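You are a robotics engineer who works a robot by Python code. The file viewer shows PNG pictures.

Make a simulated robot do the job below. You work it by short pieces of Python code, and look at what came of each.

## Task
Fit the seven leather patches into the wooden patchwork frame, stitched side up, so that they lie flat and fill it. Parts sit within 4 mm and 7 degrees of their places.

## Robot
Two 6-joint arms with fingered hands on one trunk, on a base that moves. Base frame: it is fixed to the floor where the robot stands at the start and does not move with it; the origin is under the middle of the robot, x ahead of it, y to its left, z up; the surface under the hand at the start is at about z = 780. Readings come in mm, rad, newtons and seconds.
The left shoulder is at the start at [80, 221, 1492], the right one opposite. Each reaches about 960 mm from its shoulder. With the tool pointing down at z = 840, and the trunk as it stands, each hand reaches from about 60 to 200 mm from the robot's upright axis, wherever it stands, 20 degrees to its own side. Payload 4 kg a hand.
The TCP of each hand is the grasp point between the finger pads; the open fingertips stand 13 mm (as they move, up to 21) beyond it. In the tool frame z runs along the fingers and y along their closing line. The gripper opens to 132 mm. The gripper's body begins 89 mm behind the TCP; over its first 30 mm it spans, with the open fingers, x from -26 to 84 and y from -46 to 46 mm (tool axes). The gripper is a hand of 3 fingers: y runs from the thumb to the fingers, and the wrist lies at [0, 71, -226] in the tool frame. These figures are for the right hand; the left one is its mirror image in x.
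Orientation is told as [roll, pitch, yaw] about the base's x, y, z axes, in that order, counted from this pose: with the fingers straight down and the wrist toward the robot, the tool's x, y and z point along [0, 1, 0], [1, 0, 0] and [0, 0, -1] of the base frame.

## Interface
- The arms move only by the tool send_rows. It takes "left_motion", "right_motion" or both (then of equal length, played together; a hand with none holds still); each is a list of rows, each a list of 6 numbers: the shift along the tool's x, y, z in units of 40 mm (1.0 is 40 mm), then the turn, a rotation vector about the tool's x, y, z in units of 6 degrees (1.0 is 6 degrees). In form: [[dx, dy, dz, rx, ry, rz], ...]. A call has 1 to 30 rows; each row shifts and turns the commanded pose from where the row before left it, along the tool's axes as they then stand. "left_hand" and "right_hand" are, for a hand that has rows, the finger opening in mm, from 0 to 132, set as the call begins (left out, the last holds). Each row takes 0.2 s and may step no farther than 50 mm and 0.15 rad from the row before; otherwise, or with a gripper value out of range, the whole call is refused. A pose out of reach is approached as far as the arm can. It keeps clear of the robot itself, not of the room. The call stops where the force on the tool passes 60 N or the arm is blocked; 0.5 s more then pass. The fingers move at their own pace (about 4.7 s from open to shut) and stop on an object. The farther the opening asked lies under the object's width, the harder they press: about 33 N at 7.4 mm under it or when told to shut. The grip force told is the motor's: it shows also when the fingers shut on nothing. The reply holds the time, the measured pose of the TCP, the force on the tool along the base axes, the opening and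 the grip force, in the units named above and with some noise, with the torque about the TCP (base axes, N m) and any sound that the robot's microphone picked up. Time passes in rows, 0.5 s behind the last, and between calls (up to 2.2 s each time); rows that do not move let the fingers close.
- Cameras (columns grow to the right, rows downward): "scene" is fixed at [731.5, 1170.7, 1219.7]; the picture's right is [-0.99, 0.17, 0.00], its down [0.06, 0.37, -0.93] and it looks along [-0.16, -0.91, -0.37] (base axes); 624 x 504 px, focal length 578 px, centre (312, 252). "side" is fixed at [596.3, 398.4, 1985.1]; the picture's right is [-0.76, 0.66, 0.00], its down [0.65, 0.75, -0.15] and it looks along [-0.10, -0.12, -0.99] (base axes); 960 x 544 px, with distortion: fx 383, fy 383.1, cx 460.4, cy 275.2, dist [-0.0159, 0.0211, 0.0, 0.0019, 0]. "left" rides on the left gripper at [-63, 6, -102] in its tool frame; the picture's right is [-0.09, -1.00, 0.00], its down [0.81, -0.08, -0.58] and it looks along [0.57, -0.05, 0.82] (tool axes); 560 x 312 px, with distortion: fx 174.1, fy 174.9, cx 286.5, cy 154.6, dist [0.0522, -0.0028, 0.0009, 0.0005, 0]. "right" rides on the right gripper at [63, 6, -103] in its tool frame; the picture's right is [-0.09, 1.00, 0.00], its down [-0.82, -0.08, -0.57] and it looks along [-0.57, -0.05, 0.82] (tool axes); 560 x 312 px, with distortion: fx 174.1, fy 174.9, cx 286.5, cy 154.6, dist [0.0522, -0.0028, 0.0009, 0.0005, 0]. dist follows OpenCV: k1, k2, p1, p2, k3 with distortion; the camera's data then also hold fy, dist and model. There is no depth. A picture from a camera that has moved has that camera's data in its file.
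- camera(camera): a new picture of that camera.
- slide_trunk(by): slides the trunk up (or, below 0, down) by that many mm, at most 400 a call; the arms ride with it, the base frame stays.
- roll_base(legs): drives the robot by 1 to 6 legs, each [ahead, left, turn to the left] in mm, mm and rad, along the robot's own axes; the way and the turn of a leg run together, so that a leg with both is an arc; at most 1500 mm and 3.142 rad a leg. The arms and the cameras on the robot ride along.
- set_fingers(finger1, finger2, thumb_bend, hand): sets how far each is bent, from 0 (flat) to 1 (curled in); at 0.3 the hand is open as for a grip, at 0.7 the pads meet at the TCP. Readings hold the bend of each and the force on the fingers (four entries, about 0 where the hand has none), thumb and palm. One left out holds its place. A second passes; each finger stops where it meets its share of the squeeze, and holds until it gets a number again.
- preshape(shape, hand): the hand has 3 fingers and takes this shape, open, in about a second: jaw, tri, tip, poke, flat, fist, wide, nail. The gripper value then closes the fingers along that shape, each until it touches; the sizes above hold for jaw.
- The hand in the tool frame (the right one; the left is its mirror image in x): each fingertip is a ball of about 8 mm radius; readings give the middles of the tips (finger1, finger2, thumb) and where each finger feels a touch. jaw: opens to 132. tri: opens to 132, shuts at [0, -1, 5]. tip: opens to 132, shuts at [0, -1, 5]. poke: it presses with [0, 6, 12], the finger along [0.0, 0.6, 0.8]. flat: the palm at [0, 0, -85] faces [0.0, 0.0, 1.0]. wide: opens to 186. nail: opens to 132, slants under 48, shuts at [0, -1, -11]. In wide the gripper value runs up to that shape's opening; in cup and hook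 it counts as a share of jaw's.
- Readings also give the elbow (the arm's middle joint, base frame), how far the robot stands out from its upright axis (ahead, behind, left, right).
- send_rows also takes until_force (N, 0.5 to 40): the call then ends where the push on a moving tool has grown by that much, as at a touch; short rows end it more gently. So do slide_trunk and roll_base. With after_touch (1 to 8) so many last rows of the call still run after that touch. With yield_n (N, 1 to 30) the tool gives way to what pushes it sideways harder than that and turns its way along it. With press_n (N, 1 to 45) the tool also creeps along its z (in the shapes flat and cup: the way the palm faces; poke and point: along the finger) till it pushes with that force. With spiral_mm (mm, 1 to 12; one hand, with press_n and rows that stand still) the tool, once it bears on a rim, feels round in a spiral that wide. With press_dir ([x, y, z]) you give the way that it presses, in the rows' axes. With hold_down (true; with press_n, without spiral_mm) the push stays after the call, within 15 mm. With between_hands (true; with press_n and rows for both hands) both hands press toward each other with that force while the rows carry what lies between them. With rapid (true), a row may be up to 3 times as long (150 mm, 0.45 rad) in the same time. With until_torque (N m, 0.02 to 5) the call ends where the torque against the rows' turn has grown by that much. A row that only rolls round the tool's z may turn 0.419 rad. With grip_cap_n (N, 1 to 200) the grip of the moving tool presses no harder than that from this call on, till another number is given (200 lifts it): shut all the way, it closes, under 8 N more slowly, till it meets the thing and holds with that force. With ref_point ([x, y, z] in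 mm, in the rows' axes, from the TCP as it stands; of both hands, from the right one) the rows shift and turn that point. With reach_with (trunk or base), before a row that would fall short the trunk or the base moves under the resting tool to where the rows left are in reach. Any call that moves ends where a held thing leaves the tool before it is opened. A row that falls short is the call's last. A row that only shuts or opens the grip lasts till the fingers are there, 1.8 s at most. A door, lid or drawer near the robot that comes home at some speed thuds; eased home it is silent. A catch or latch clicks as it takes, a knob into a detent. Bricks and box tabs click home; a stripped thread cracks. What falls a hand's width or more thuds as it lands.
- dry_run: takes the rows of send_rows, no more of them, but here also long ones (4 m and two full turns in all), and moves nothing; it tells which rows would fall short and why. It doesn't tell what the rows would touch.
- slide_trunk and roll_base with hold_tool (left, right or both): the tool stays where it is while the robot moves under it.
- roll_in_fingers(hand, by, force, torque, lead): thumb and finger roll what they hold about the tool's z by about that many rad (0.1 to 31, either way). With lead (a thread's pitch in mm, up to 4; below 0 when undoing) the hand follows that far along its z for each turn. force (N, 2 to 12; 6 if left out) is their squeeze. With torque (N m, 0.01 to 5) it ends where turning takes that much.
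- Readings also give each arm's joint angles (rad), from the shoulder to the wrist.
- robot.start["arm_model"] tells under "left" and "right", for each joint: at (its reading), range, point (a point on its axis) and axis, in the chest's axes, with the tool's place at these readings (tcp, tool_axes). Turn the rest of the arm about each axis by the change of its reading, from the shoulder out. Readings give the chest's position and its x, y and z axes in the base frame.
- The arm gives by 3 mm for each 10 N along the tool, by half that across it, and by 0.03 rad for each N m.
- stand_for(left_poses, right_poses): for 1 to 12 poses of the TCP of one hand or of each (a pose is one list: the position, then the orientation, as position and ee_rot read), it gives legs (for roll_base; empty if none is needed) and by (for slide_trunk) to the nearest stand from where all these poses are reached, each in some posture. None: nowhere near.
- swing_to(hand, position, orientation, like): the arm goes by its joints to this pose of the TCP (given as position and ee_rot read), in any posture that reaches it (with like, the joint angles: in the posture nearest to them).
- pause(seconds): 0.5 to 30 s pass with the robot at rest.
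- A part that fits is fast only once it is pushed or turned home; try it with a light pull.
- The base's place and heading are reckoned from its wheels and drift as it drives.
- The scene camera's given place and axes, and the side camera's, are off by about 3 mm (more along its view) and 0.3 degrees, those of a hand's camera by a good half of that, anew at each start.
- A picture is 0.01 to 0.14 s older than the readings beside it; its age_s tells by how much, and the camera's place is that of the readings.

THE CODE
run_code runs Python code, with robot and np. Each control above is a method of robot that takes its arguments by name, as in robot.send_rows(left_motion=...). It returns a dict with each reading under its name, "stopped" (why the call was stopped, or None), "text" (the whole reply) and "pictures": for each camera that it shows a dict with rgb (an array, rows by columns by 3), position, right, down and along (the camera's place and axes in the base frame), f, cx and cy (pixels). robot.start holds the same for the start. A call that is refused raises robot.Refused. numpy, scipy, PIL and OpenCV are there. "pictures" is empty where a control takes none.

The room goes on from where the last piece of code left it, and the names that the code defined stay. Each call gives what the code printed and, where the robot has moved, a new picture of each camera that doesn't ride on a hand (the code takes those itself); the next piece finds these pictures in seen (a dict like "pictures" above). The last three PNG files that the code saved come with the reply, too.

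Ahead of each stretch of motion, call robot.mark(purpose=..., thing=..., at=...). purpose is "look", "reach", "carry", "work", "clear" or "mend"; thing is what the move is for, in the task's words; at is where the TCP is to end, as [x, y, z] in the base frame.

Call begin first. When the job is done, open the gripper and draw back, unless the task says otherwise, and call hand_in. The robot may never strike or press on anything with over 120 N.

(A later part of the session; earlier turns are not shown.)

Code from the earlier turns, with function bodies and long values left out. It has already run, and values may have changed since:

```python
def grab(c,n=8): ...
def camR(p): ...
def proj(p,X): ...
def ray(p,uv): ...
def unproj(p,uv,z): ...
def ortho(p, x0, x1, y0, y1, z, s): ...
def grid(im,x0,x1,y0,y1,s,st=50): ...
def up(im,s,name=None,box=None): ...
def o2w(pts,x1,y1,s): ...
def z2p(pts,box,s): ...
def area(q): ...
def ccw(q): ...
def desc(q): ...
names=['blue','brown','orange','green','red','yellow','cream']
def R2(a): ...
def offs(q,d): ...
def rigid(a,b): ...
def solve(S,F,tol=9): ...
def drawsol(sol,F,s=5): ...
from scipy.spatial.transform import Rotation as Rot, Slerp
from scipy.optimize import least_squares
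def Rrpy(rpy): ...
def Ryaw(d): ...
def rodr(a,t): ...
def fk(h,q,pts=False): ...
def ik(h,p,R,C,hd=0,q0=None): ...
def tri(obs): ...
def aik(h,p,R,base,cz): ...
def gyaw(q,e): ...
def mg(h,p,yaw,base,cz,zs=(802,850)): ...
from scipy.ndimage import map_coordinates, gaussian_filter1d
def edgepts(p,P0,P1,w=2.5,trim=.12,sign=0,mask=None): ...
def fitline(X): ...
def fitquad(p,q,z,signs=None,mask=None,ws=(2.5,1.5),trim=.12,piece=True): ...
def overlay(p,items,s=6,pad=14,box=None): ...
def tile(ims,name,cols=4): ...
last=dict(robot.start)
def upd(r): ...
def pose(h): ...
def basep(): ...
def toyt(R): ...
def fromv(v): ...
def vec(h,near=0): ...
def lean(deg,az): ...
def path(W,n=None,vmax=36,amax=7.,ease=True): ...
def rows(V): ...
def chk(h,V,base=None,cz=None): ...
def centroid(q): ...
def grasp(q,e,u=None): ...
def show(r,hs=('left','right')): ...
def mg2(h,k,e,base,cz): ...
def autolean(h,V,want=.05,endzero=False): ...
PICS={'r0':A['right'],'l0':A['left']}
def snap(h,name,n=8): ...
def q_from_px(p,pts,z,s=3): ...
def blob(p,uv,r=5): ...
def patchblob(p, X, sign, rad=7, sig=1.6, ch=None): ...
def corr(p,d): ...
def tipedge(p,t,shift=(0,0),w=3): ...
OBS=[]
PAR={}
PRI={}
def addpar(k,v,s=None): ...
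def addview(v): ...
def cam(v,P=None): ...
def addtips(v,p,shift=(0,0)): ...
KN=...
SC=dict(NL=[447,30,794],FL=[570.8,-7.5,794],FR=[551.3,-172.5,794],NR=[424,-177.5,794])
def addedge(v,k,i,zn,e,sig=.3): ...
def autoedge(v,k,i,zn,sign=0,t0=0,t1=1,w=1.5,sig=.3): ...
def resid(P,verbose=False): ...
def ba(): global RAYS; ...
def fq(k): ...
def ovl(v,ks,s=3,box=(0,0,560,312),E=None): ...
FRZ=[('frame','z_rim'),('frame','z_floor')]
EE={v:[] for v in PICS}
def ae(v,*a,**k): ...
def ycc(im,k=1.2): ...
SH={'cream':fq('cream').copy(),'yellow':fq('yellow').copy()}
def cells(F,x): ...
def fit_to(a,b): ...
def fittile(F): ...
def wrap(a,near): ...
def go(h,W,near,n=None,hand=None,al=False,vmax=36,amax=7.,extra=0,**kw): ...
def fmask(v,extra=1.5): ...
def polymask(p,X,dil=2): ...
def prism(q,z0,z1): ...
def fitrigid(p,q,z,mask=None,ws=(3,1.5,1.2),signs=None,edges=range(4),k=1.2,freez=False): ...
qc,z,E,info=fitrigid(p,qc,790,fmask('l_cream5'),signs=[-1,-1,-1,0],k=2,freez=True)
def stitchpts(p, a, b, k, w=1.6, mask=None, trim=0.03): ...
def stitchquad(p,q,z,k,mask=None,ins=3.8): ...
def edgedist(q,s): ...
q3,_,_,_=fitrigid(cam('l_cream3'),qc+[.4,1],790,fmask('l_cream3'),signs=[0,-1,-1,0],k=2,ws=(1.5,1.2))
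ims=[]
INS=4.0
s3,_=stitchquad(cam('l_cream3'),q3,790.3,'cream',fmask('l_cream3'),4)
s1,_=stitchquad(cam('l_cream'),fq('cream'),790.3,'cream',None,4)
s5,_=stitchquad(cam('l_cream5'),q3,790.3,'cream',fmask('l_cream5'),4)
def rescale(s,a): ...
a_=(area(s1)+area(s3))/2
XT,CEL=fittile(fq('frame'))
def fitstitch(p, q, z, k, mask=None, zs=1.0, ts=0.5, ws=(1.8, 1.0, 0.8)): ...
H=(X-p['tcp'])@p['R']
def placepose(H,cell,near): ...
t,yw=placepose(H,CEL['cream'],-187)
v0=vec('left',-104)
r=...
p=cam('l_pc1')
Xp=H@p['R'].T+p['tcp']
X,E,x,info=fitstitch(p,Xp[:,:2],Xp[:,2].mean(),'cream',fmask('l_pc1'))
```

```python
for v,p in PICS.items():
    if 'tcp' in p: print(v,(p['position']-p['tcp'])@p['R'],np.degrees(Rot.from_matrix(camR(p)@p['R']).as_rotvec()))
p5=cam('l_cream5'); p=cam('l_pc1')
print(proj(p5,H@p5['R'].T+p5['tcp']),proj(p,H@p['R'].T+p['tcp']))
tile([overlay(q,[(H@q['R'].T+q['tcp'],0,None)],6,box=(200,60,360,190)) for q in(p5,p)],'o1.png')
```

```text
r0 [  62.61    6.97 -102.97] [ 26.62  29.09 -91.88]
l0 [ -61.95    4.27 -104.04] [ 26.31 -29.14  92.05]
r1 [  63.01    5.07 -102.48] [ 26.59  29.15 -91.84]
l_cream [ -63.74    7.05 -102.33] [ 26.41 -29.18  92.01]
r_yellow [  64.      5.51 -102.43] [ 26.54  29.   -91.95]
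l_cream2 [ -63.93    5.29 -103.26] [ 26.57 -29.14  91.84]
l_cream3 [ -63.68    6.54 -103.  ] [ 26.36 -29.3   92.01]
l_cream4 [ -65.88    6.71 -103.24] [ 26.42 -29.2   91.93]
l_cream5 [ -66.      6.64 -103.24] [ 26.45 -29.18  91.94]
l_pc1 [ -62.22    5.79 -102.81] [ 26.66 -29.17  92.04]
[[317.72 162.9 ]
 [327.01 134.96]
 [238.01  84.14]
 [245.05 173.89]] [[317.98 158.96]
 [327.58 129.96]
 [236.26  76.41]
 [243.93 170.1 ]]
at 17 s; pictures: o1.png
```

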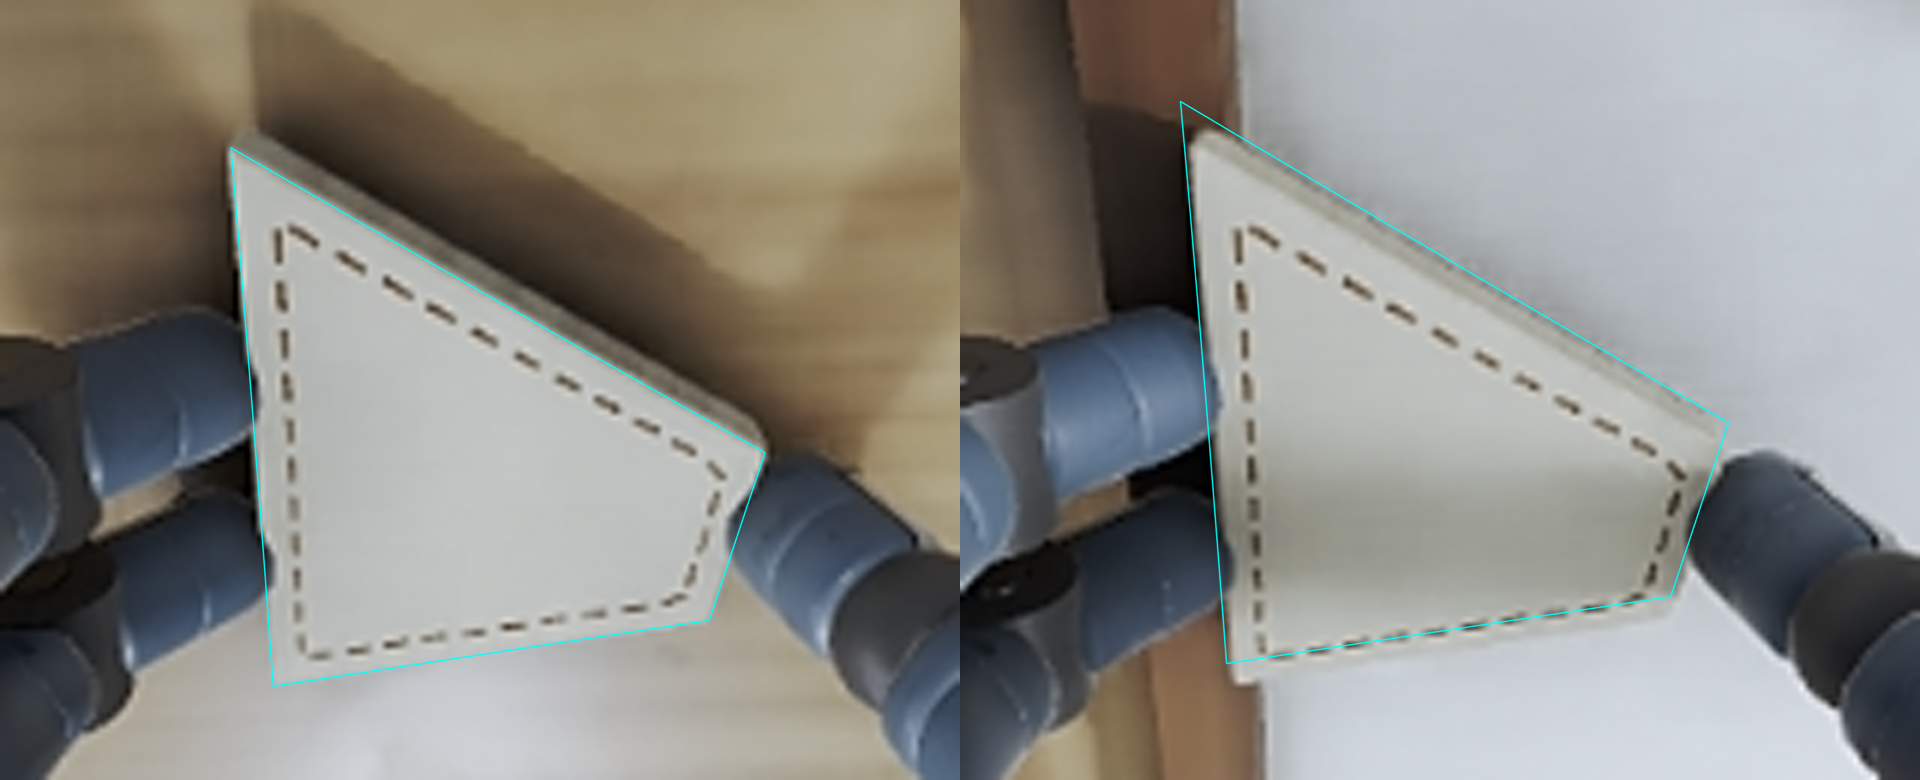

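```python
NOM={'left':(np.array([-63,5.9,-102.5]),Rot.from_rotvec(np.radians([26.52,-29.15,91.95])).as_matrix()),'right':(np.array([63,5.9,-102.5]),Rot.from_rotvec(np.radians([26.52,29.15,-91.95])).as_matrix())}
def fuse(p):
    if p.get('fused'): return p
    c,M=NOM[p['h']]; R2_=camR(p).T@M; t2=p['position']-R2_@c
    R=Rot.from_matrix([p['R'],R2_]).mean().as_matrix(); t=(p['tcp']+t2)/2
    p['raw']=(p['tcp'],t2); p['tcp'],p['R']=t,R; p['position']=t+R@c; p['right'],p['down'],p['along']=M@R.T; p['fused']=True; return p
for v,p in PICS.items():
    if 'tcp' in p: fuse(p)
_snap=snap
def snap(h,name,n=8): return fuse(_snap(h,name,n))
VS=np.array([.9,.9,.9,.15,.15,.15])
def addview(v):
    if PICS[v]['h'] in('left','right'): addpar('v_'+v,np.zeros(6),VS)
for k in PRI:
    if k.startswith('v_'): PRI[k]=(PRI[k][0],VS)
def fvis(v,X): 
    u=proj(cam(v),X).round().astype(int); return 5<u[0]<555 and 5<u[1]<307 and not FM[v][u[1],u[0]]
FM={v:fmask(v) for v in('l_cream3','l_cream5','l_pc1')}
p=cam('l_pc1'); p5=cam('l_cream5')
q0=unproj(p5,np.array([[317.72,162.9],[327.01,134.96],[238.01,84.14],[245.05,173.89]]),792.4); H=(q0-p5['tcp'])@p5['R']; Xp=H@p['R'].T+p['tcp']
FM['l_pc1']|=polymask(p,np.r_[Xp,Xp-[0,0,10]],3)
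def frameedges(p,F,mask,w,zr=793.9,zf=788.3):
    out=[]
    for i in range(4):
        a,b=np.r_[F[i],zr],np.r_[F[(i+1)%4],zr]; d=b-a; nn=np.array([d[1],-d[0],0])/np.linalg.norm(d); ins=-nn@(p['position']-a); mid=(a+b)/2
        T=proj(p,mid+d*.01)-proj(p,mid); T/=np.linalg.norm(T); v=proj(p,mid-[0,0,zr-zf])-proj(p,mid); wp=abs(T[0]*v[1]-T[1]*v[0])
        if ins<0: out.append((i,'z_rim',edgepts(p,a,b,w,.04,-1,mask)))
        else:
            out.append((i,'z_floor',edgepts(p,a-[0,0,zr-zf],b-[0,0,zr-zf],w,.06,-1,mask)))
            if wp>2.5: out.append((i,'z_rim',edgepts(p,a,b,w,.04,1,mask)))
    return out
for v in FM:
    addview(v); p=cam(v); EE[v]=[]
    for i in range(len(KN)):
        X=np.r_[PAR['k%d'%i],780]
        if (X-p['position'])@p['along']>30 and fvis(v,X):
            uv,sc=patchblob(p,X,-1,6,2.2)
            if uv is not None and sc>1.8 and np.linalg.norm(unproj(p,uv,780)-X)<4.5: OBS.append(('pt',v,'k%d'%i,'z_table',uv,.5)); EE[v].append(uv[None])
    for s in SC:
        X=np.r_[PAR['s'+s],794.5]
        if fvis(v,X):
            uv,sc=patchblob(p,X,1,6,2.4,2)
            if uv is not None and sc>10: OBS.append(('pt',v,'s'+s,'z_screw',uv,.3)); EE[v].append(uv[None])
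    for i,zn,e in frameedges(p,fq('frame'),FM[v],3):
        if len(e)>15: addedge(v,'frame',i,zn,e); EE[v].append(e)
addpar('z_st',[790.3],[.2])
for v,k,nm,q in(('l_cream','cream','stc1',fq('cream')),('l_cream3','cream','stc2',q3),('l_cream5','cream','stc2',q3+[1,0])):
    s,E=stitchquad(cam(v),q,790.3,k,fmask(v),4); addpar(nm,s)
    for i in range(4): addedge(v,nm,i,'z_st',E[i],.12)
OBS=[o for o in OBS if not(o[0]=='pt' and o[1]=='side' and o[2]=='sNL')]
ba()
for k in('frame','stc1','stc2'): print(k,fq(k).ravel(),desc(fq(k))[:2],np.sqrt(area(fq(k))))
tile([ovl('l_pc1',FRZ,E=EE['l_pc1'])],'o1.png')
```

```text
big ('pt', 'l_cream5') k9  [0.48 2.97]
rms 0.38020143928078765
m_left [1.61, -1.84, 0.52, 0.09, -0.06, 0.05] [0.35, 0.3, 0.55, 0.1, 0.11, 0.09]
m_right [-1.05, 0.94, 1.83, 0.05, -0.08, 0.04] [0.44, 0.35, 0.66, 0.13, 0.14, 0.1]
m_scene [-1.02, 1.11, 1.13, -0.06, 0.13, -0.06] [2.21, 1.92, 3.09, 0.09, 0.1, 0.12]
m_side [-0.18, 0.13, 0.84, 0.08, 0.0, 0.1] [2.67, 2.63, 2.99, 0.12, 0.13, 0.13]
z_table [779.9] [0.27]
z_screw [794.63] [0.34]
z_rim [793.91] [0.34]
z_floor [788.25] [0.36]
z_top [790.06] [0.27]
rad [8.21] [0.13]
v_l_cream [0.21, 0.06, 0.49, -0.05, -0.01, 0.06] 
v_r_yellow [0.04, 0.48, -0.26, 0.03, 0.02, -0.01] 
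v_r0 [0.11, 0.19, -0.19, -0.02, -0.01, 0.02] 
v_r1 [-0.03, -0.14, 0.4, 0.01, -0.05, -0.0] 
v_l_cream3 [0.01, 0.4, -0.66, 0.02, -0.18, -0.09] 
v_l_cream5 [0.35, -0.85, 0.75, 0.06, 0.11, -0.01] 
v_l_pc1 [-0.12, 0.09, 0.14, 0.0, 0.01, 0.04] 
z_st [790.33] [0.2]
frame [ 431.63 -170.52  544.35 -163.68  561.97  -14.06  454.17   19.01] (array([112.93, 150.65, 112.75, 190.86]), array([ 79.75, 100.19, 100.34,  79.73])) 137.69517611240857
stc1 [506.94 188.21 488.79 193.8  453.97 151.33 508.76 138.49] (array([18.99, 54.92, 56.28, 49.75]), array([109.23, 112.22,  63.83,  74.71])) 42.811243416302936
stc2 [518.11 208.84 500.11 215.03 464.36 172.42 519.61 158.62] (array([19.03, 55.61, 56.94, 50.25]), array([110.67, 111.04,  64.03,  74.27])) 43.25358662676636
at 17 s; pictures: o1.png
```

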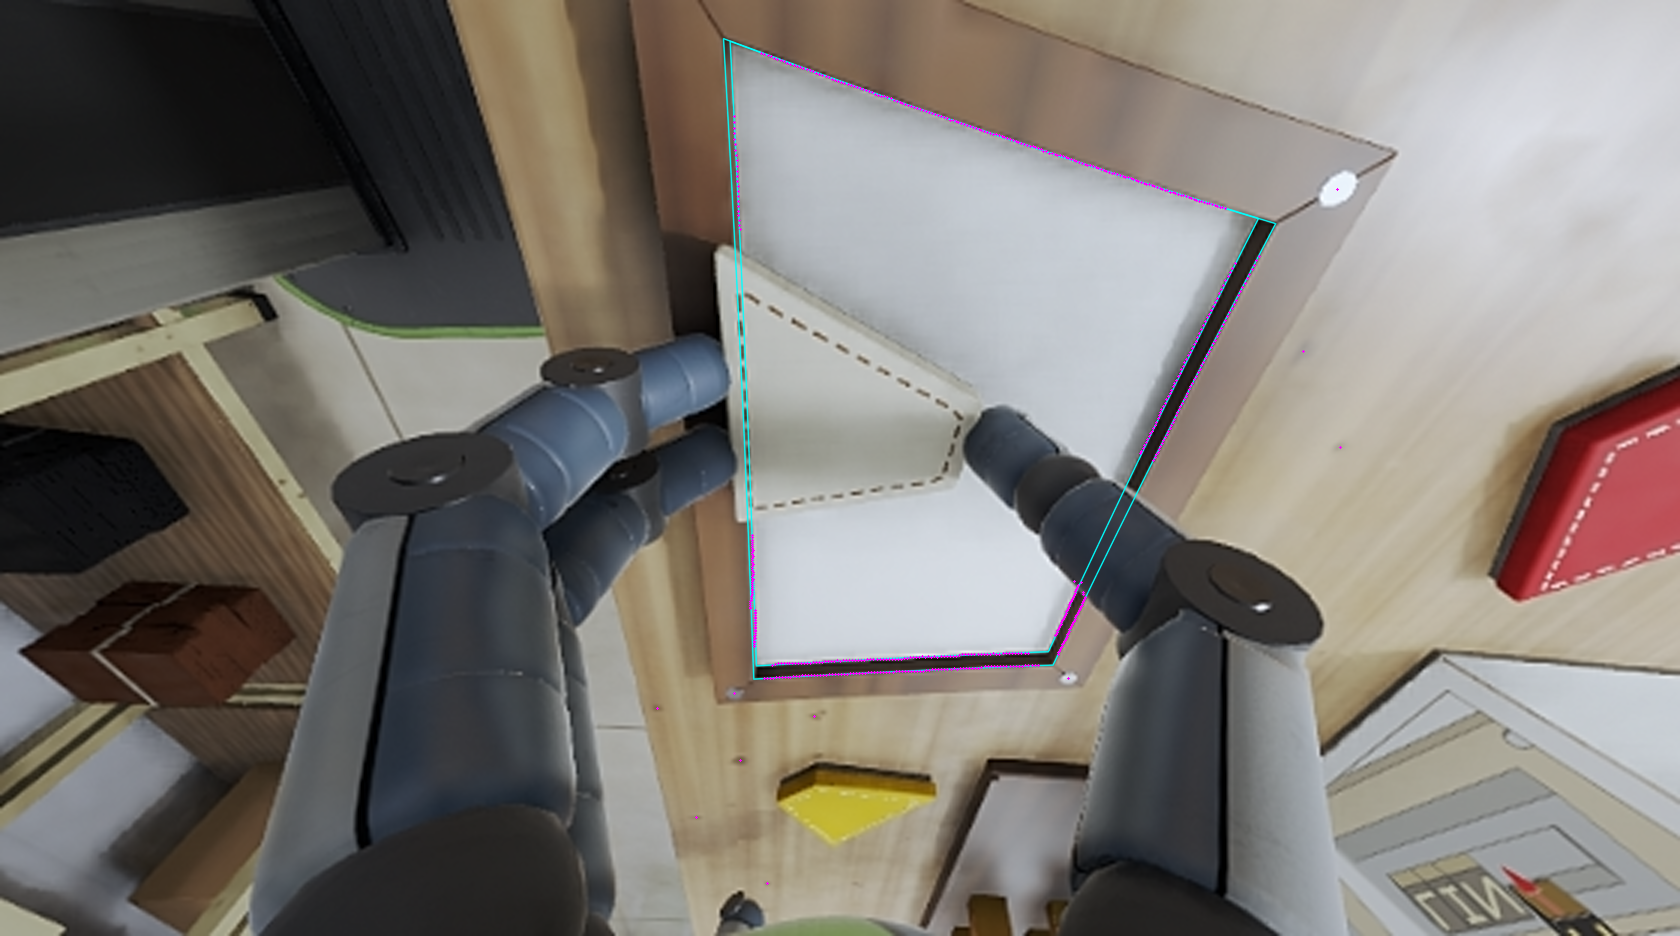

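```python
def truepose(v,pv=None):
    p=PICS[v]; pm=corr(p,PAR['m_'+p['h']]); pv=pv or cam(v); D=camR(pv).T@camR(pm)
    return pv['position']+D@(p['tcp']-pm['position']),D@p['R']
def tvec(t,R,near): y,ti=toyt(R); return np.r_[t,wrap(y,near),ti]
SH['cream']=offs(rescale(fq('stc2'),43.02**2),INS)
SH['yellow']=(offs(stitchquad(cam('r_yellow'),fq('yellow'),790.3,'yellow',None,4)[0],INS)+fq('yellow'))/2
FRM=fq('frame').copy(); XT,CEL=fittile(FRM)
t5,R5=truepose('l_cream5'); H=(np.c_[offs(fq('stc2'),4),np.full(4,790)]-t5)@R5; print(tvec(t5,R5,-104),H)
t,R=truepose('l_pc1'); Xp=H@R.T+t; p=cam('l_pc1')
X,E,x,info=fitstitch(p,fit_to(SH['cream'],Xp[:,:2]),Xp[:,2].mean(),'cream',fmask('l_pc1'),ts=.3); H=(X-t)@R; print(x,info,H); print('offset',X[:,:2]-CEL['cream'],X[:,2])
tp,yw=placepose(H,CEL['cream'],-187); vt=tvec(t,R,-187); print(vt,tp,yw)
def gov(h,V,hand=None,**kw):
    a={h+'_motion':rows(V)}; d=robot.dry_run(**a)['text']
    if not d.startswith('every row'): print(d); raise RuntimeError('not in reach')
    if hand is not None: a[h+'_hand']=hand
    r=upd(robot.send_rows(**a,**kw)); show(r,(h,)); print('   aim',np.round(V[-1],2).tolist(),'touch',r.get(h+'_touch'))
    ex=[l for l in r['text'].split('\n') if not l.startswith(('left','right','time_s','trunk t','robot x','stands','chest'))]
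    if ex: print(ex)
    return r
assert np.linalg.norm(tp-vt[:2])<5
r=gov('left',path([vt,[*tp,810.3,yw],[*tp,807.6,yw]],4),until_force=2.5)
snap('left','l_pc2');
```

```text
gaps [-0.25, 1.04] {'blue': 0.5, 'yellow': 0.1, 'brown': 0.5, 'red': 0.9, 'cream': 0.3, 'green': 0.2, 'orange': 0.3}
[ 499.92  189.43  794.92 -104.64   -0.02   -0.35] [[ 15.73 -27.16   5.05]
 [ -8.75 -29.01   4.9 ]
 [-36.48  29.51   4.67]
 [ 32.13  28.78   5.08]]
[-0.07  0.32  0.48  0.27 -0.06  0.24] [(17, 0.11), (53, 0.08), (42, 0.11), (40, 0.1)] [[ 15.22 -26.99   4.28]
 [ -9.17 -28.73   4.27]
 [-36.52  29.64   4.62]
 [ 31.78  28.62   4.6 ]]
offset [[-1.22 -1.51]
 [-1.14 -1.5 ]
 [-1.97 -2.2 ]
 [-1.17 -2.35]] [807.45 807.56 807.67 807.34]
[ 474.52  -52.44  811.95 -186.95    0.32    0.27] [475.88 -50.53] -187.67664954550992
t 18.8 stopped stopped in row 4 (left hand): the force on the tool changed by as much as was asked; the commanded pose now lies on the row's line, as far along as the tool got base [0.6, -2.0, 0.006] chest [3.8, -1.1, 1556.8] {}
left [476.3, -51.6, 807.2, 172.17, -0.16, 0.08] F [-0.4, 0.2, -0.3] open 53.7 grip 8.2 [3.6, 4.2, 0.1, 0.0, 7.6, 0.0] [[-12.4, 36.2, 5.1], [11.7, 34.7, 5.1], [-0.4, -35.0, 4.4]] q [-0.677, 0.202, 0.0, 0.988, -0.576, -0.648, -2.232]
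   aim [475.88, -50.53, 807.6, -187.68, 0.0, 0.0] touch [[-12.1, 29.4, 5.5], [11.2, 30.0, 5.1], [0.8, -27.8, 4.1]]
["stopped in row 4 (left hand): the force on the tool changed by as much as was asked; the commanded pose now lies on the row's line, as far along as the tool got"]
at 19 s; pictures: scene, side
```

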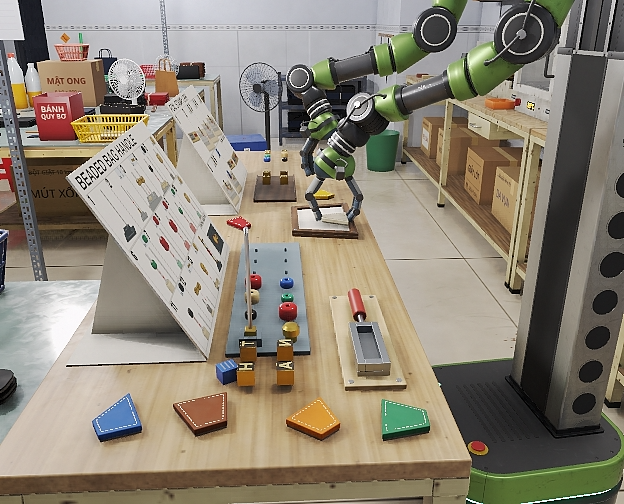

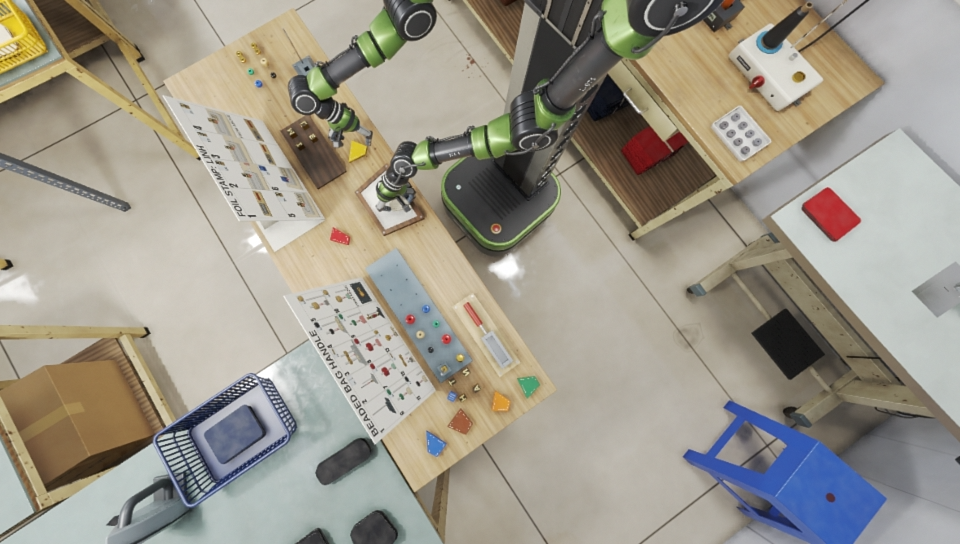

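```python
PLACED={}; ZT=798.3; ZR=793.9; ZF=788.25
def locate(v,heldH=None,sig=(1.,1.,1.,.15,.15,.15),x0=None,ws=(3,1.5,1.2),extra=None):
    # camera pose against the frame model; x = shift (base axes) and turn about the TCP
    pp=PICS[v]; pm=corr(pp,PAR['m_'+pp['h']]); pm['ycc']=ycc(pp['rgb'].astype(float),.5); fm=fmask(v)
    if heldH is not None:
        Xp=heldH@pp['R'].T+pp['tcp']; fm=fm|polymask(pm,np.r_[Xp,Xp+pp['R'][:,2]*10],3)
    def cp(x):
        D=Rot.from_rotvec(np.radians(x[3:])).as_matrix(); q=dict(pm); q['position']=pp['tcp']+x[:3]+D@(pm['position']-pp['tcp']); q['right'],q['down'],q['along']=camR(pm)@D.T; q['tcp']=pp['tcp']+x[:3]; q['R']=D@pp['R']; return q
    x=np.zeros(6) if x0 is None else np.array(x0,float); xp=x.copy()
    for w in ws:
        p=cp(x); m=fm.copy()
        for k,q in PLACED.items(): m|=polymask(p,prism(q,ZF,ZT),3)
        if extra is not None: m|=polymask(p,prism(extra,ZF,ZT+2),4)
        def vis(X):
            c=(X-p['position'])@camR(p).T
            if c[2]<20 or np.hypot(c[0],c[1])>2*c[2]: return False
            u=proj(p,X).round().astype(int); return 9<u[0]<551 and 9<u[1]<303 and not m[u[1]-2:u[1]+3,u[0]-2:u[0]+3].any()
        pts=[]
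        for X,sg,thr,s_ in [(np.r_[PAR['s'+s],PAR['z_screw']],1,10,.25) for s in SC]+[(np.r_[PAR['k%d'%i],PAR['z_table']],-1,2,.6) for i in range(len(KN))]:
            if vis(X):
                uv,sc=patchblob(p,X,sg,w+2,2.4 if sg>0 else 2.2,2 if sg>0 else None)
                if uv is not None and sc>thr and np.linalg.norm(unproj(p,uv,X[2])-X)<w+1: pts.append((X,uv,s_))
        ed=[(i,ZR if zn=='z_rim' else ZF,e,ray(p,e)@camR(p).T) for i,zn,e in frameedges(p,FRM,m,w,ZR,ZF) if len(e)>8]
        def f(x):
            q=cp(x); M=camR(q); r=[(x-xp)/sig]+[(proj(q,X)-uv)/s_ for X,uv,s_ in pts]
            for i,z,e,d in ed:
                n=np.cross(np.r_[FRM[i],z]-q['position'],np.r_[FRM[(i+1)%4],z]-q['position']); rr=d@M@n/np.linalg.norm(n)*q['f']; r.append(np.arcsinh(rr/(.3*w))*.3*w/.25*np.sqrt(2/max(len(e),30)))
            return np.concatenate(r)
        s=least_squares(f,x,loss='soft_l1',f_scale=1.5); x=s.x
    p=cp(x); p['E']=[e[2] for e in ed]+[u[None] for X,u,s_ in pts]; p['fm']=fmask(v); p['hm']=fm; p['x']=x
    print('locate',x,'sd',np.sqrt(np.diag(np.linalg.inv(s.jac.T@s.jac))),'pts',len(pts),'edges',[(e[0],len(e[2])) for e in ed],'cost',round(s.cost,1)); return p
def reloff(X,k):
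    th,t=rigid(CEL[k],X[:,:2]); return np.r_[X[:,:2].mean(0)-CEL[k].mean(0),np.degrees(th)]
def held(v,k,H,**kw):
    p=locate(v,H,**kw); Xp=H@p['R'].T+p['tcp']
    X,E,x,info=fitstitch(p,fit_to(SH[k],Xp[:,:2]),Xp[:,2].mean(),k,p['fm'],ts=.4); print(k,'in-hand change',x,info,'\n  OFFSET',reloff(X,k),'z',X[:,2],'wall gaps',[round(float(edgedist(FRM,np.tile(c,(4,1))).min()),2) for c in X[:,:2]])
    tile([overlay(p,[(X,0,E),(FRM,ZR,p['E']),(FRM,ZF,None)]+[(q,ZT,None) for q in PLACED.values()],3,box=(0,0,560,312))],'o1.png')
    return p,(X-p['tcp'])@p['R'],X
p,H,X=held('l_pc2','cream',H); print(tvec(p['tcp'],p['R'],-187))
```

```text
Traceback (most recent call last):
  File "code33", line 40, in <module>
    p,H,X=held('l_pc2','cream',H); print(tvec(p['tcp'],p['R'],-187))
          ~~~~^^^^^^^^^^^^^^^^^^^
  File "code33", line 36, in held
    p=locate(v,H,**kw); Xp=H@p['R'].T+p['tcp']
  File "code33", line 22, in locate
    uv,sc=patchblob(p,X,sg,w+2,2.4 if sg>0 else 2.2,2 if sg>0 else None)
          ~~~~~~~~~^^^^^^^^^^^^^^^^^^^^^^^^^^^^^^^^^^^^^^^^^^^^^^^^^^^^^
  File "code19", line 7, in patchblob
    uv=proj(p,W); c=uv[R*s,R*s]; H,Wd=p['rgb'].shape[:2]
                    ~~^^^^^^^^^
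IndexError: only integers, slices (`:`), ellipsis (`...`), numpy.newaxis (`None`) and integer or boolean arrays are valid indices
at 19 s; pictures: none, as the robot has not moved
```

```python
_pb=patchblob
def patchblob(p,X,sign,rad=7,sig=1.6,ch=None): return _pb(p,X,sign,int(np.ceil(rad)),sig,ch)
p,H,X=held('l_pc2','cream',H); print(tvec(p['tcp'],p['R'],-187))
```

```text
locate [-0.12  0.89  0.27 -0.01  0.03 -0.04] sd [0.14 0.09 0.18 0.07 0.1  0.05] pts 10 edges [(0, 86), (0, 92), (1, 86), (1, 94), (2, 174), (3, 88)] cost 4.3
cream in-hand change [ 0.14  0.05  0.11  0.07  0.   -0.05] [(16, 0.13), (53, 0.08), (46, 0.11), (40, 0.11)] 
  OFFSET [-0.05 -0.15 -0.24] z [803.78 803.81 803.85 803.77] wall gaps [54.6, 46.66, 0.83, 0.49]
[ 475.71  -50.7   808.14 -187.86   -0.19    0.13]
at 19 s; pictures: o1.png
```

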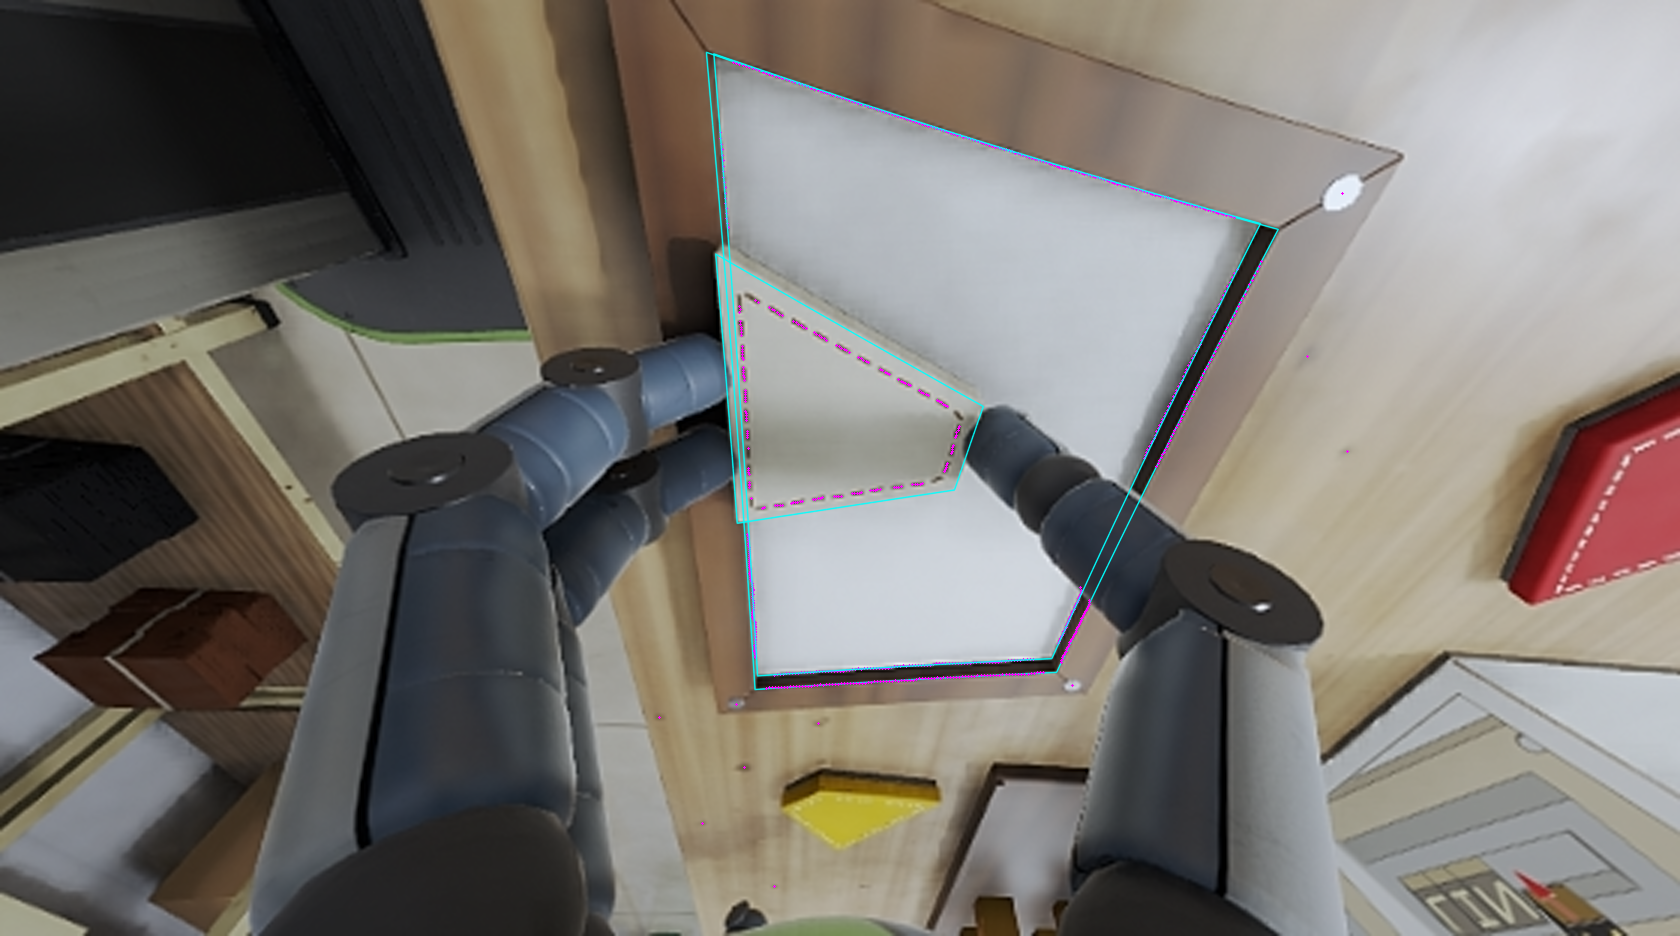

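```python
def placed(v,k,q0=None,**kw):
    q0=CEL[k] if q0 is None else q0; PLACED.pop(k,None); p=locate(v,None,extra=q0,**kw)
    X,E,x,info=fitstitch(p,fit_to(SH[k],q0),ZT,k,p['fm'],zs=3,ts=4,ws=(2.2,1.5,1.,.8)); print(k,'free fit: z',X[:,2],'off',reloff(X,k),info)
    X2,E2,x,info=fitstitch(p,fit_to(SH[k],X[:,:2]),ZT,k,p['fm'],zs=.01,ts=.01); print(k,'flat fit: OFFSET',reloff(X2,k),info); PLACED[k]=X2[:,:2]
    a=overlay(p,[(X2,0,E2),(FRM,ZR,None)]+[(q,ZT,None) for q in PLACED.values()],3,box=(100,0,460,260)); tile([a,up(p['rgb'],3,None,(100,0,460,260))],'o1.png'); return p
robot.mark(purpose='clear',thing='cream leather patch',at=[475.7,-50.7,808.])
r=upd(robot.send_rows(left_motion=[[0]*6],left_hand=66)); show(r,('left',))
snap('left','l_pc3'); p=placed('l_pc3','cream')
s,E=stitchquad(p,PLACED['cream'],ZT+.3,'cream',p['fm'],4); print(np.sqrt(area(s)),desc(s))
up(grab('scene',6)['rgb'],10,'o2.png',(280,185,380,245));
```

```text
t 20.0 stopped None base [0.6, -2.0, 0.006] chest [3.6, -1.1, 1556.9] {}
left [476.1, -51.6, 807.4, 172.17, -0.16, 0.08] F [0.0, -0.9, 0.9] open 65.1 grip 0.1 [0.1, 0.0, 0.0, 0.0, 0.0, 0.1] [[-12.5, 41.3, 4.7], [12.0, 40.5, 4.0], [-0.1, -41.7, 4.3]] q [-0.677, 0.202, 0.0, 0.99, -0.578, -0.648, -2.231]
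locate [ 0.04  0.93  0.27 -0.   -0.   -0.03] sd [0.14 0.09 0.18 0.08 0.1  0.05] pts 10 edges [(0, 86), (0, 92), (1, 86), (1, 96), (2, 175), (3, 88)] cost 3.8
cream free fit: z [797.56 797.55 797.33 797.39] off [ 0.09 -0.68  0.15] [(17, 0.08), (55, 0.06), (50, 0.11), (46, 0.2)]
cream flat fit: OFFSET [ 0.18 -0.28  0.13] [(17, 0.33), (52, 0.13), (48, 0.21), (45, 0.29)]
42.63987876662633 (array([18.74, 54.9 , 56.06, 49.58]), array([110.27, 111.32,  63.94,  74.47]), array([ 78.63, 147.32, -96.63,   8.91]))
at 20 s; pictures: scene, side, o2.png
```

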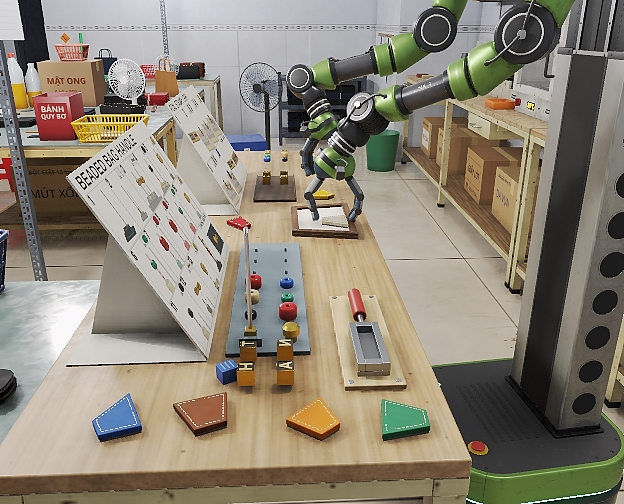

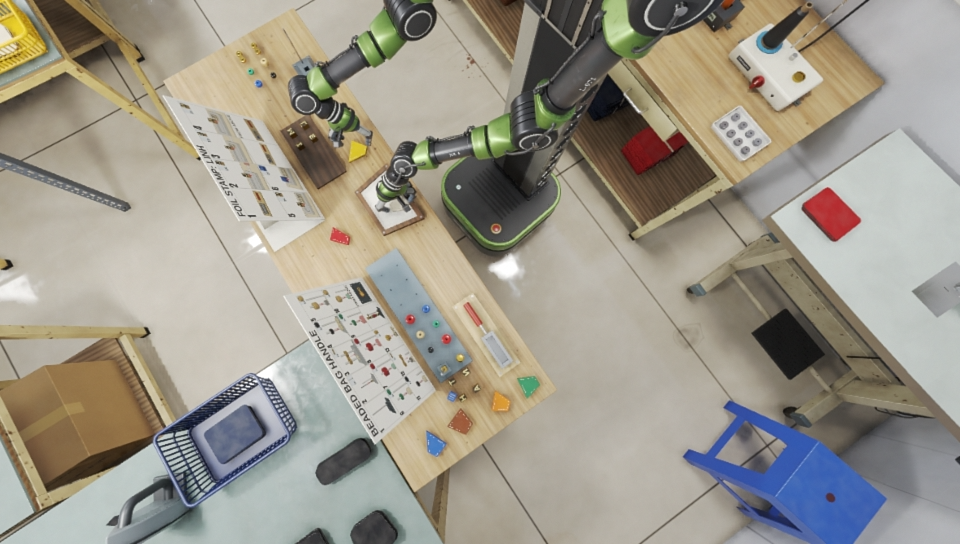

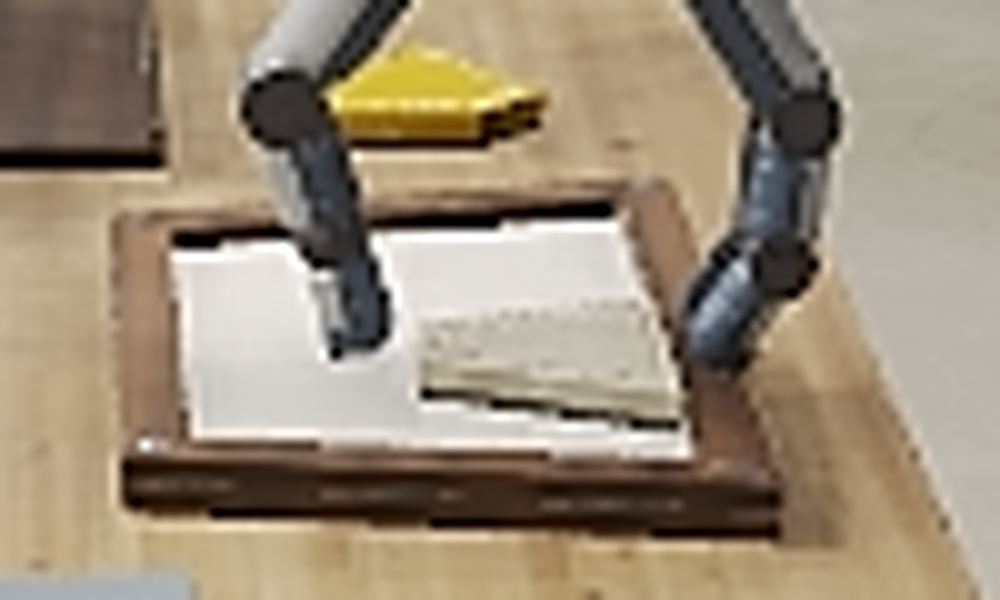

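```python
ZT=798.05
SH['cream']=offs(rescale(offs(SH['cream'],-4),42.78**2),4); XT,CEL=fittile(FRM); p=placed('l_pc3','cream')
QP={k:SH[k].copy() for k in names}
def mg2(h,k,e,base,cz):
    a=grasp(QP[k],e); b=grasp(CEL[k],e)
    return mg(h,a[0],a[1],base,cz,(794,812))[0],mg(h,b[0],b[1],base,cz,(808,820))[0]
for off,hdd in((125,-6.7),(135,-12)):
  for h,k,e,czs in[('right','yellow',1,(1557,)),('right','red',0,(1557,)),('left','green',2,(1557,1530,1470)),('left','orange',2,(1470,1420)),('left','brown',1,(1470,1420))]:
    for cz in czs: print(off,'%-7s'%k,cz,' | '.join('%5.2f %5.2f'%mg2(h,k,e,(off+.118*by,by,np.radians(hdd)),cz) for by in (40,55,70,85,100,115,130)).replace('-1.00','  -- '))
print('holder top',tri([(cam('scene'),(1075/3,1093/3)),(cam('side'),proj(cam('side'),[562,557,785]))]))
print('A top',tri([(cam('scene'),(855/3,1098/3)),(cam('side'),proj(PICS['side'],[664,549,785]))]))
print('H top',tri([(cam('scene'),(737/3,1100/3)),(cam('side'),proj(PICS['side'],[715,543,785]))]))
print('cube top',tri([(cam('scene'),(680/3,1095/3)),(cam('side'),proj(PICS['side'],[737,517,785]))]))
print('gold',tri([(cam('scene'),(873/3,985/3)),(cam('side'),proj(PICS['side'],[642,447,785]))]))
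print('handle',tri([(cam('scene'),(1062/3,878/3)),(cam('side'),proj(PICS['side'],[521,334,785]))]))
```

```text
gaps [-0.13, 1.01] {'blue': 0.5, 'yellow': 0.1, 'brown': 0.5, 'red': 0.9, 'cream': 0.3, 'green': 0.2, 'orange': 0.3}
locate [ 0.04  0.93  0.27 -0.   -0.   -0.03] sd [0.14 0.09 0.18 0.08 0.1  0.05] pts 10 edges [(0, 86), (0, 92), (1, 86), (1, 96), (2, 175), (3, 88)] cost 3.8
cream free fit: z [798.2  798.15 797.8  797.97] off [ 0.1  -0.27  0.17] [(17, 0.08), (54, 0.05), (49, 0.11), (46, 0.21)]
cream flat fit: OFFSET [ 0.13 -0.28  0.11] [(17, 0.08), (53, 0.05), (49, 0.11), (46, 0.2)]
125 yellow  1557  0.10  0.11 |  0.09  0.10 |  0.09  0.09 |  0.08  0.08 |  0.08  0.07 |  0.08  0.06 |  0.08  0.06
125 red     1557  0.11  0.58 |  0.17  0.60 |  0.23  0.62 |  0.28  0.65 |  0.34  0.67 |  0.36  0.70 |  0.37  0.74
125 green   1557   --   0.29 |   --   0.28 |   --   0.17 |   --  -0.02 |  0.13   --  |  0.25   --  |  0.34   -- 
125 green   1530   --   0.18 |  0.03  0.21 |  0.20  0.24 |  0.31  0.27 |  0.35  0.23 |  0.32  0.07 |  0.30   -- 
125 green   1470  0.28 -0.00 |  0.24  0.02 |  0.22  0.04 |  0.19  0.06 |  0.17  0.09 |  0.14  0.12 |  0.12  0.15
125 orange  1470  0.31  0.77 |  0.40  0.77 |  0.47  0.76 |  0.52  0.75 |  0.49  0.73 |  0.47  0.72 |  0.44  0.71
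125 orange  1420  0.48  0.65 |  0.45  0.65 |  0.42  0.65 |  0.39  0.65 |  0.37  0.65 |  0.34  0.65 |  0.32  0.66
125 brown   1470   --   0.87 |   --   0.89 |   --   0.89 |   --   0.84 |   --   0.78 | -0.02  0.72 |  0.12  0.66
125 brown   1420   --   0.77 |  0.12  0.77 |  0.23  0.77 |  0.31  0.77 |  0.38  0.77 |  0.44  0.77 |  0.49  0.78
135 yellow  1557  0.11  0.13 |  0.10  0.11 |  0.09  0.10 |  0.09  0.09 |  0.09  0.08 |  0.09  0.08 |  0.09  0.07
135 red     1557  0.11  0.58 |  0.17  0.60 |  0.22  0.62 |  0.28  0.65 |  0.32  0.67 |  0.33  0.70 |  0.35  0.73
135 green   1557   --   0.25 |   --   0.28 | -0.06  0.31 |  0.16  0.31 |  0.28  0.20 |  0.37  0.03 |  0.40   -- 
135 green   1530  0.03  0.16 |  0.21  0.19 |  0.33  0.21 |  0.39  0.24 |  0.36  0.26 |  0.33  0.30 |  0.31  0.24
135 green   1470  0.29 -0.01 |  0.26  0.01 |  0.23  0.03 |  0.21  0.05 |  0.18  0.07 |  0.16  0.10 |  0.14  0.12
135 orange  1470  0.45  0.73 |  0.52  0.72 |  0.55  0.72 |  0.53  0.72 |  0.50  0.72 |  0.47  0.73 |  0.45  0.73
135 orange  1420  0.48  0.61 |  0.45  0.61 |  0.43  0.60 |  0.40  0.60 |  0.38  0.60 |  0.35  0.61 |  0.33  0.61
135 brown   1470   --   0.86 |   --   0.85 | -0.04  0.85 |  0.14  0.85 |  0.24  0.85 |  0.32  0.82 |  0.38  0.76
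135 brown   1420  0.28  0.73 |  0.37  0.73 |  0.44  0.72 |  0.50  0.72 |  0.55  0.72 |  0.60  0.73 |  0.58  0.73
holder top (array([565.16, 553.56, 806.51]), [array([ 2., -0.]), array([-0.8,  0.4])])
A top (array([662.59, 547.21, 810.7 ]), [array([-0.5, -0. ]), array([ 0.2, -0.1])])
H top (array([712.14, 541.32, 811.47]), [array([-0.7, -0. ]), array([ 0.2, -0.2])])
cube top (array([735.34, 516.96, 800.9 ]), [array([-0.4, -0. ]), array([ 0.1, -0.1])])
gold (array([641.4 , 447.53, 807.58]), [array([-0.4, -0. ]), array([ 0.2, -0.1])])
handle (array([522.2 , 336.32, 801.  ]), [array([-0.6,  0. ]), array([ 0.3, -0.1])])
at 20 s; pictures: none, as the robot has not moved
```

```python
BA_=(136.,95.,np.radians(-12))
gg=grasp(SH['green'],2); loc=R2(-BA_[2])@(gg[0]-BA_[:2]); print(gg,loc)
gy=grasp(SH['yellow'],1); print(gy)
v0=tvec(p['tcp'],p['R'],-187)
VL=path([v0,[v0[0],v0[1]+4,838,v0[3]+3],[475,280,868,-98],[*loc,852,gg[1]+12]],27)
snap('right','r_y2'); pr=PICS['r_y2']
VR=path([tvec(pr['tcp'],pr['R'],-46),[*gy[0],812,gy[1]]],6); VR=np.r_[np.tile(VR[0],(21,1)),VR]
chk('left',VL); rr=np.array(rows(VL)); print(np.linalg.norm(rr[:,:3],axis=1).max()*40,np.radians(np.linalg.norm(rr[:,3:],axis=1).max()*6))
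d=robot.dry_run(left_motion=rows(VL),right_motion=rows(VR))['text']; print(d); assert d.startswith('every')
robot.mark(purpose='reach',thing='yellow leather patch (right hand), green leather patch (left hand)',at=[float(gy[0][0]),float(gy[0][1]),795.])
r=upd(robot.send_rows(left_motion=rows(VL),right_motion=rows(VR),right_hand=63)); show(r)
def onbench(v,k,q0,e,ws=(2.2,1.5,1.,.8),zs=1.5,z=790):
    pp=PICS[v]; p=corr(pp,PAR['m_'+pp['h']]); m=fmask(v)
    X,E,x,info=fitstitch(p,fit_to(SH[k],q0),z,k,m,zs=zs,ts=.15,ws=ws); g=grasp(X[:,:2],e); print(k,'shift',x,info,'grasp',g[:3])
    tile([overlay(p,[(X,0,E)],3,box=(0,0,560,312))],'o1.png'); return p,X,g
snap('right','r_y3'); pr,Xy,gy=onbench('r_y3','yellow',SH['yellow'],1); print(tvec(pr['tcp'],pr['R'],-46))
```

```text
(array([535.05, 644.06]), np.float64(-14.32073144242136), 53.362115170995615, array([32.69, 32.69, 17.63, 46.72, 65.48])) [276.17 620.02]
(array([ 459.3 , -285.04]), np.float64(-45.55459367142374), 52.46682816394932, array([35.24, 35.24, 17.07, 44.92, 77.52]))
left 27 margin 0.52 0.56 0.65 0.73 0.81 0.88 0.92 0.87 0.82 0.78 0.73 0.70 0.66 0.62 0.58 0.55 0.51 0.48 0.44 0.42 0.39 0.37 0.35 0.34 0.33 0.33 0.33 0.33
35.811001831359675 0.13484643141750574
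every row is in reach
left fingertips at the last pose, as now bent (base frame): [[318.0, 606.0, 847.0], [319.0, 630.0, 847.0], [236.0, 621.0, 847.0]]
right fingertips at the last pose, as now bent (base frame): [[498.0, -307.0, 807.0], [481.0, -324.0, 807.0], [429.0, -254.0, 808.0]]
t 26.7 stopped None base [0.6, -2.0, 0.006] chest [4.9, 2.4, 1555.5] {}
left [279.0, 618.6, 850.3, -2.23, -0.13, -0.45] F [0.4, -0.5, -0.1] open 65.6 grip 0.1 [0.0, 0.1, 0.1, 0.0, 0.1, 0.0] [[-12.5, 41.3, 4.7], [12.0, 40.5, 4.0], [-0.1, -41.7, 4.3]] q [0.979, 0.333, 0.0, 0.941, -0.574, -1.665, -0.956]
right [459.4, -283.5, 812.3, -45.49, 0.04, 0.04] F [0.0, 0.0, 0.1] open 62.3 grip 0.0 [0.0, 0.1, 0.0, 0.0, 0.0, 0.0] [[12.6, 38.9, 4.5], [-11.8, 38.7, 5.5], [-0.2, -40.0, 3.8]] q [0.264, 0.286, 0.0, 0.885, 0.342, -1.785, 0.496]
yellow shift [ 0.31  0.22 -1.1   0.01 -0.01 -0.08] [(49, 0.08), (61, 0.09), (56, 0.06), (21, 0.07)] grasp (array([ 459.61, -284.81]), np.float64(-45.63703126360438), 52.46682805698952)
[ 459.67 -283.13  812.6   -45.56    0.1     0.02]
at 27 s; pictures: scene, side, o1.png
```

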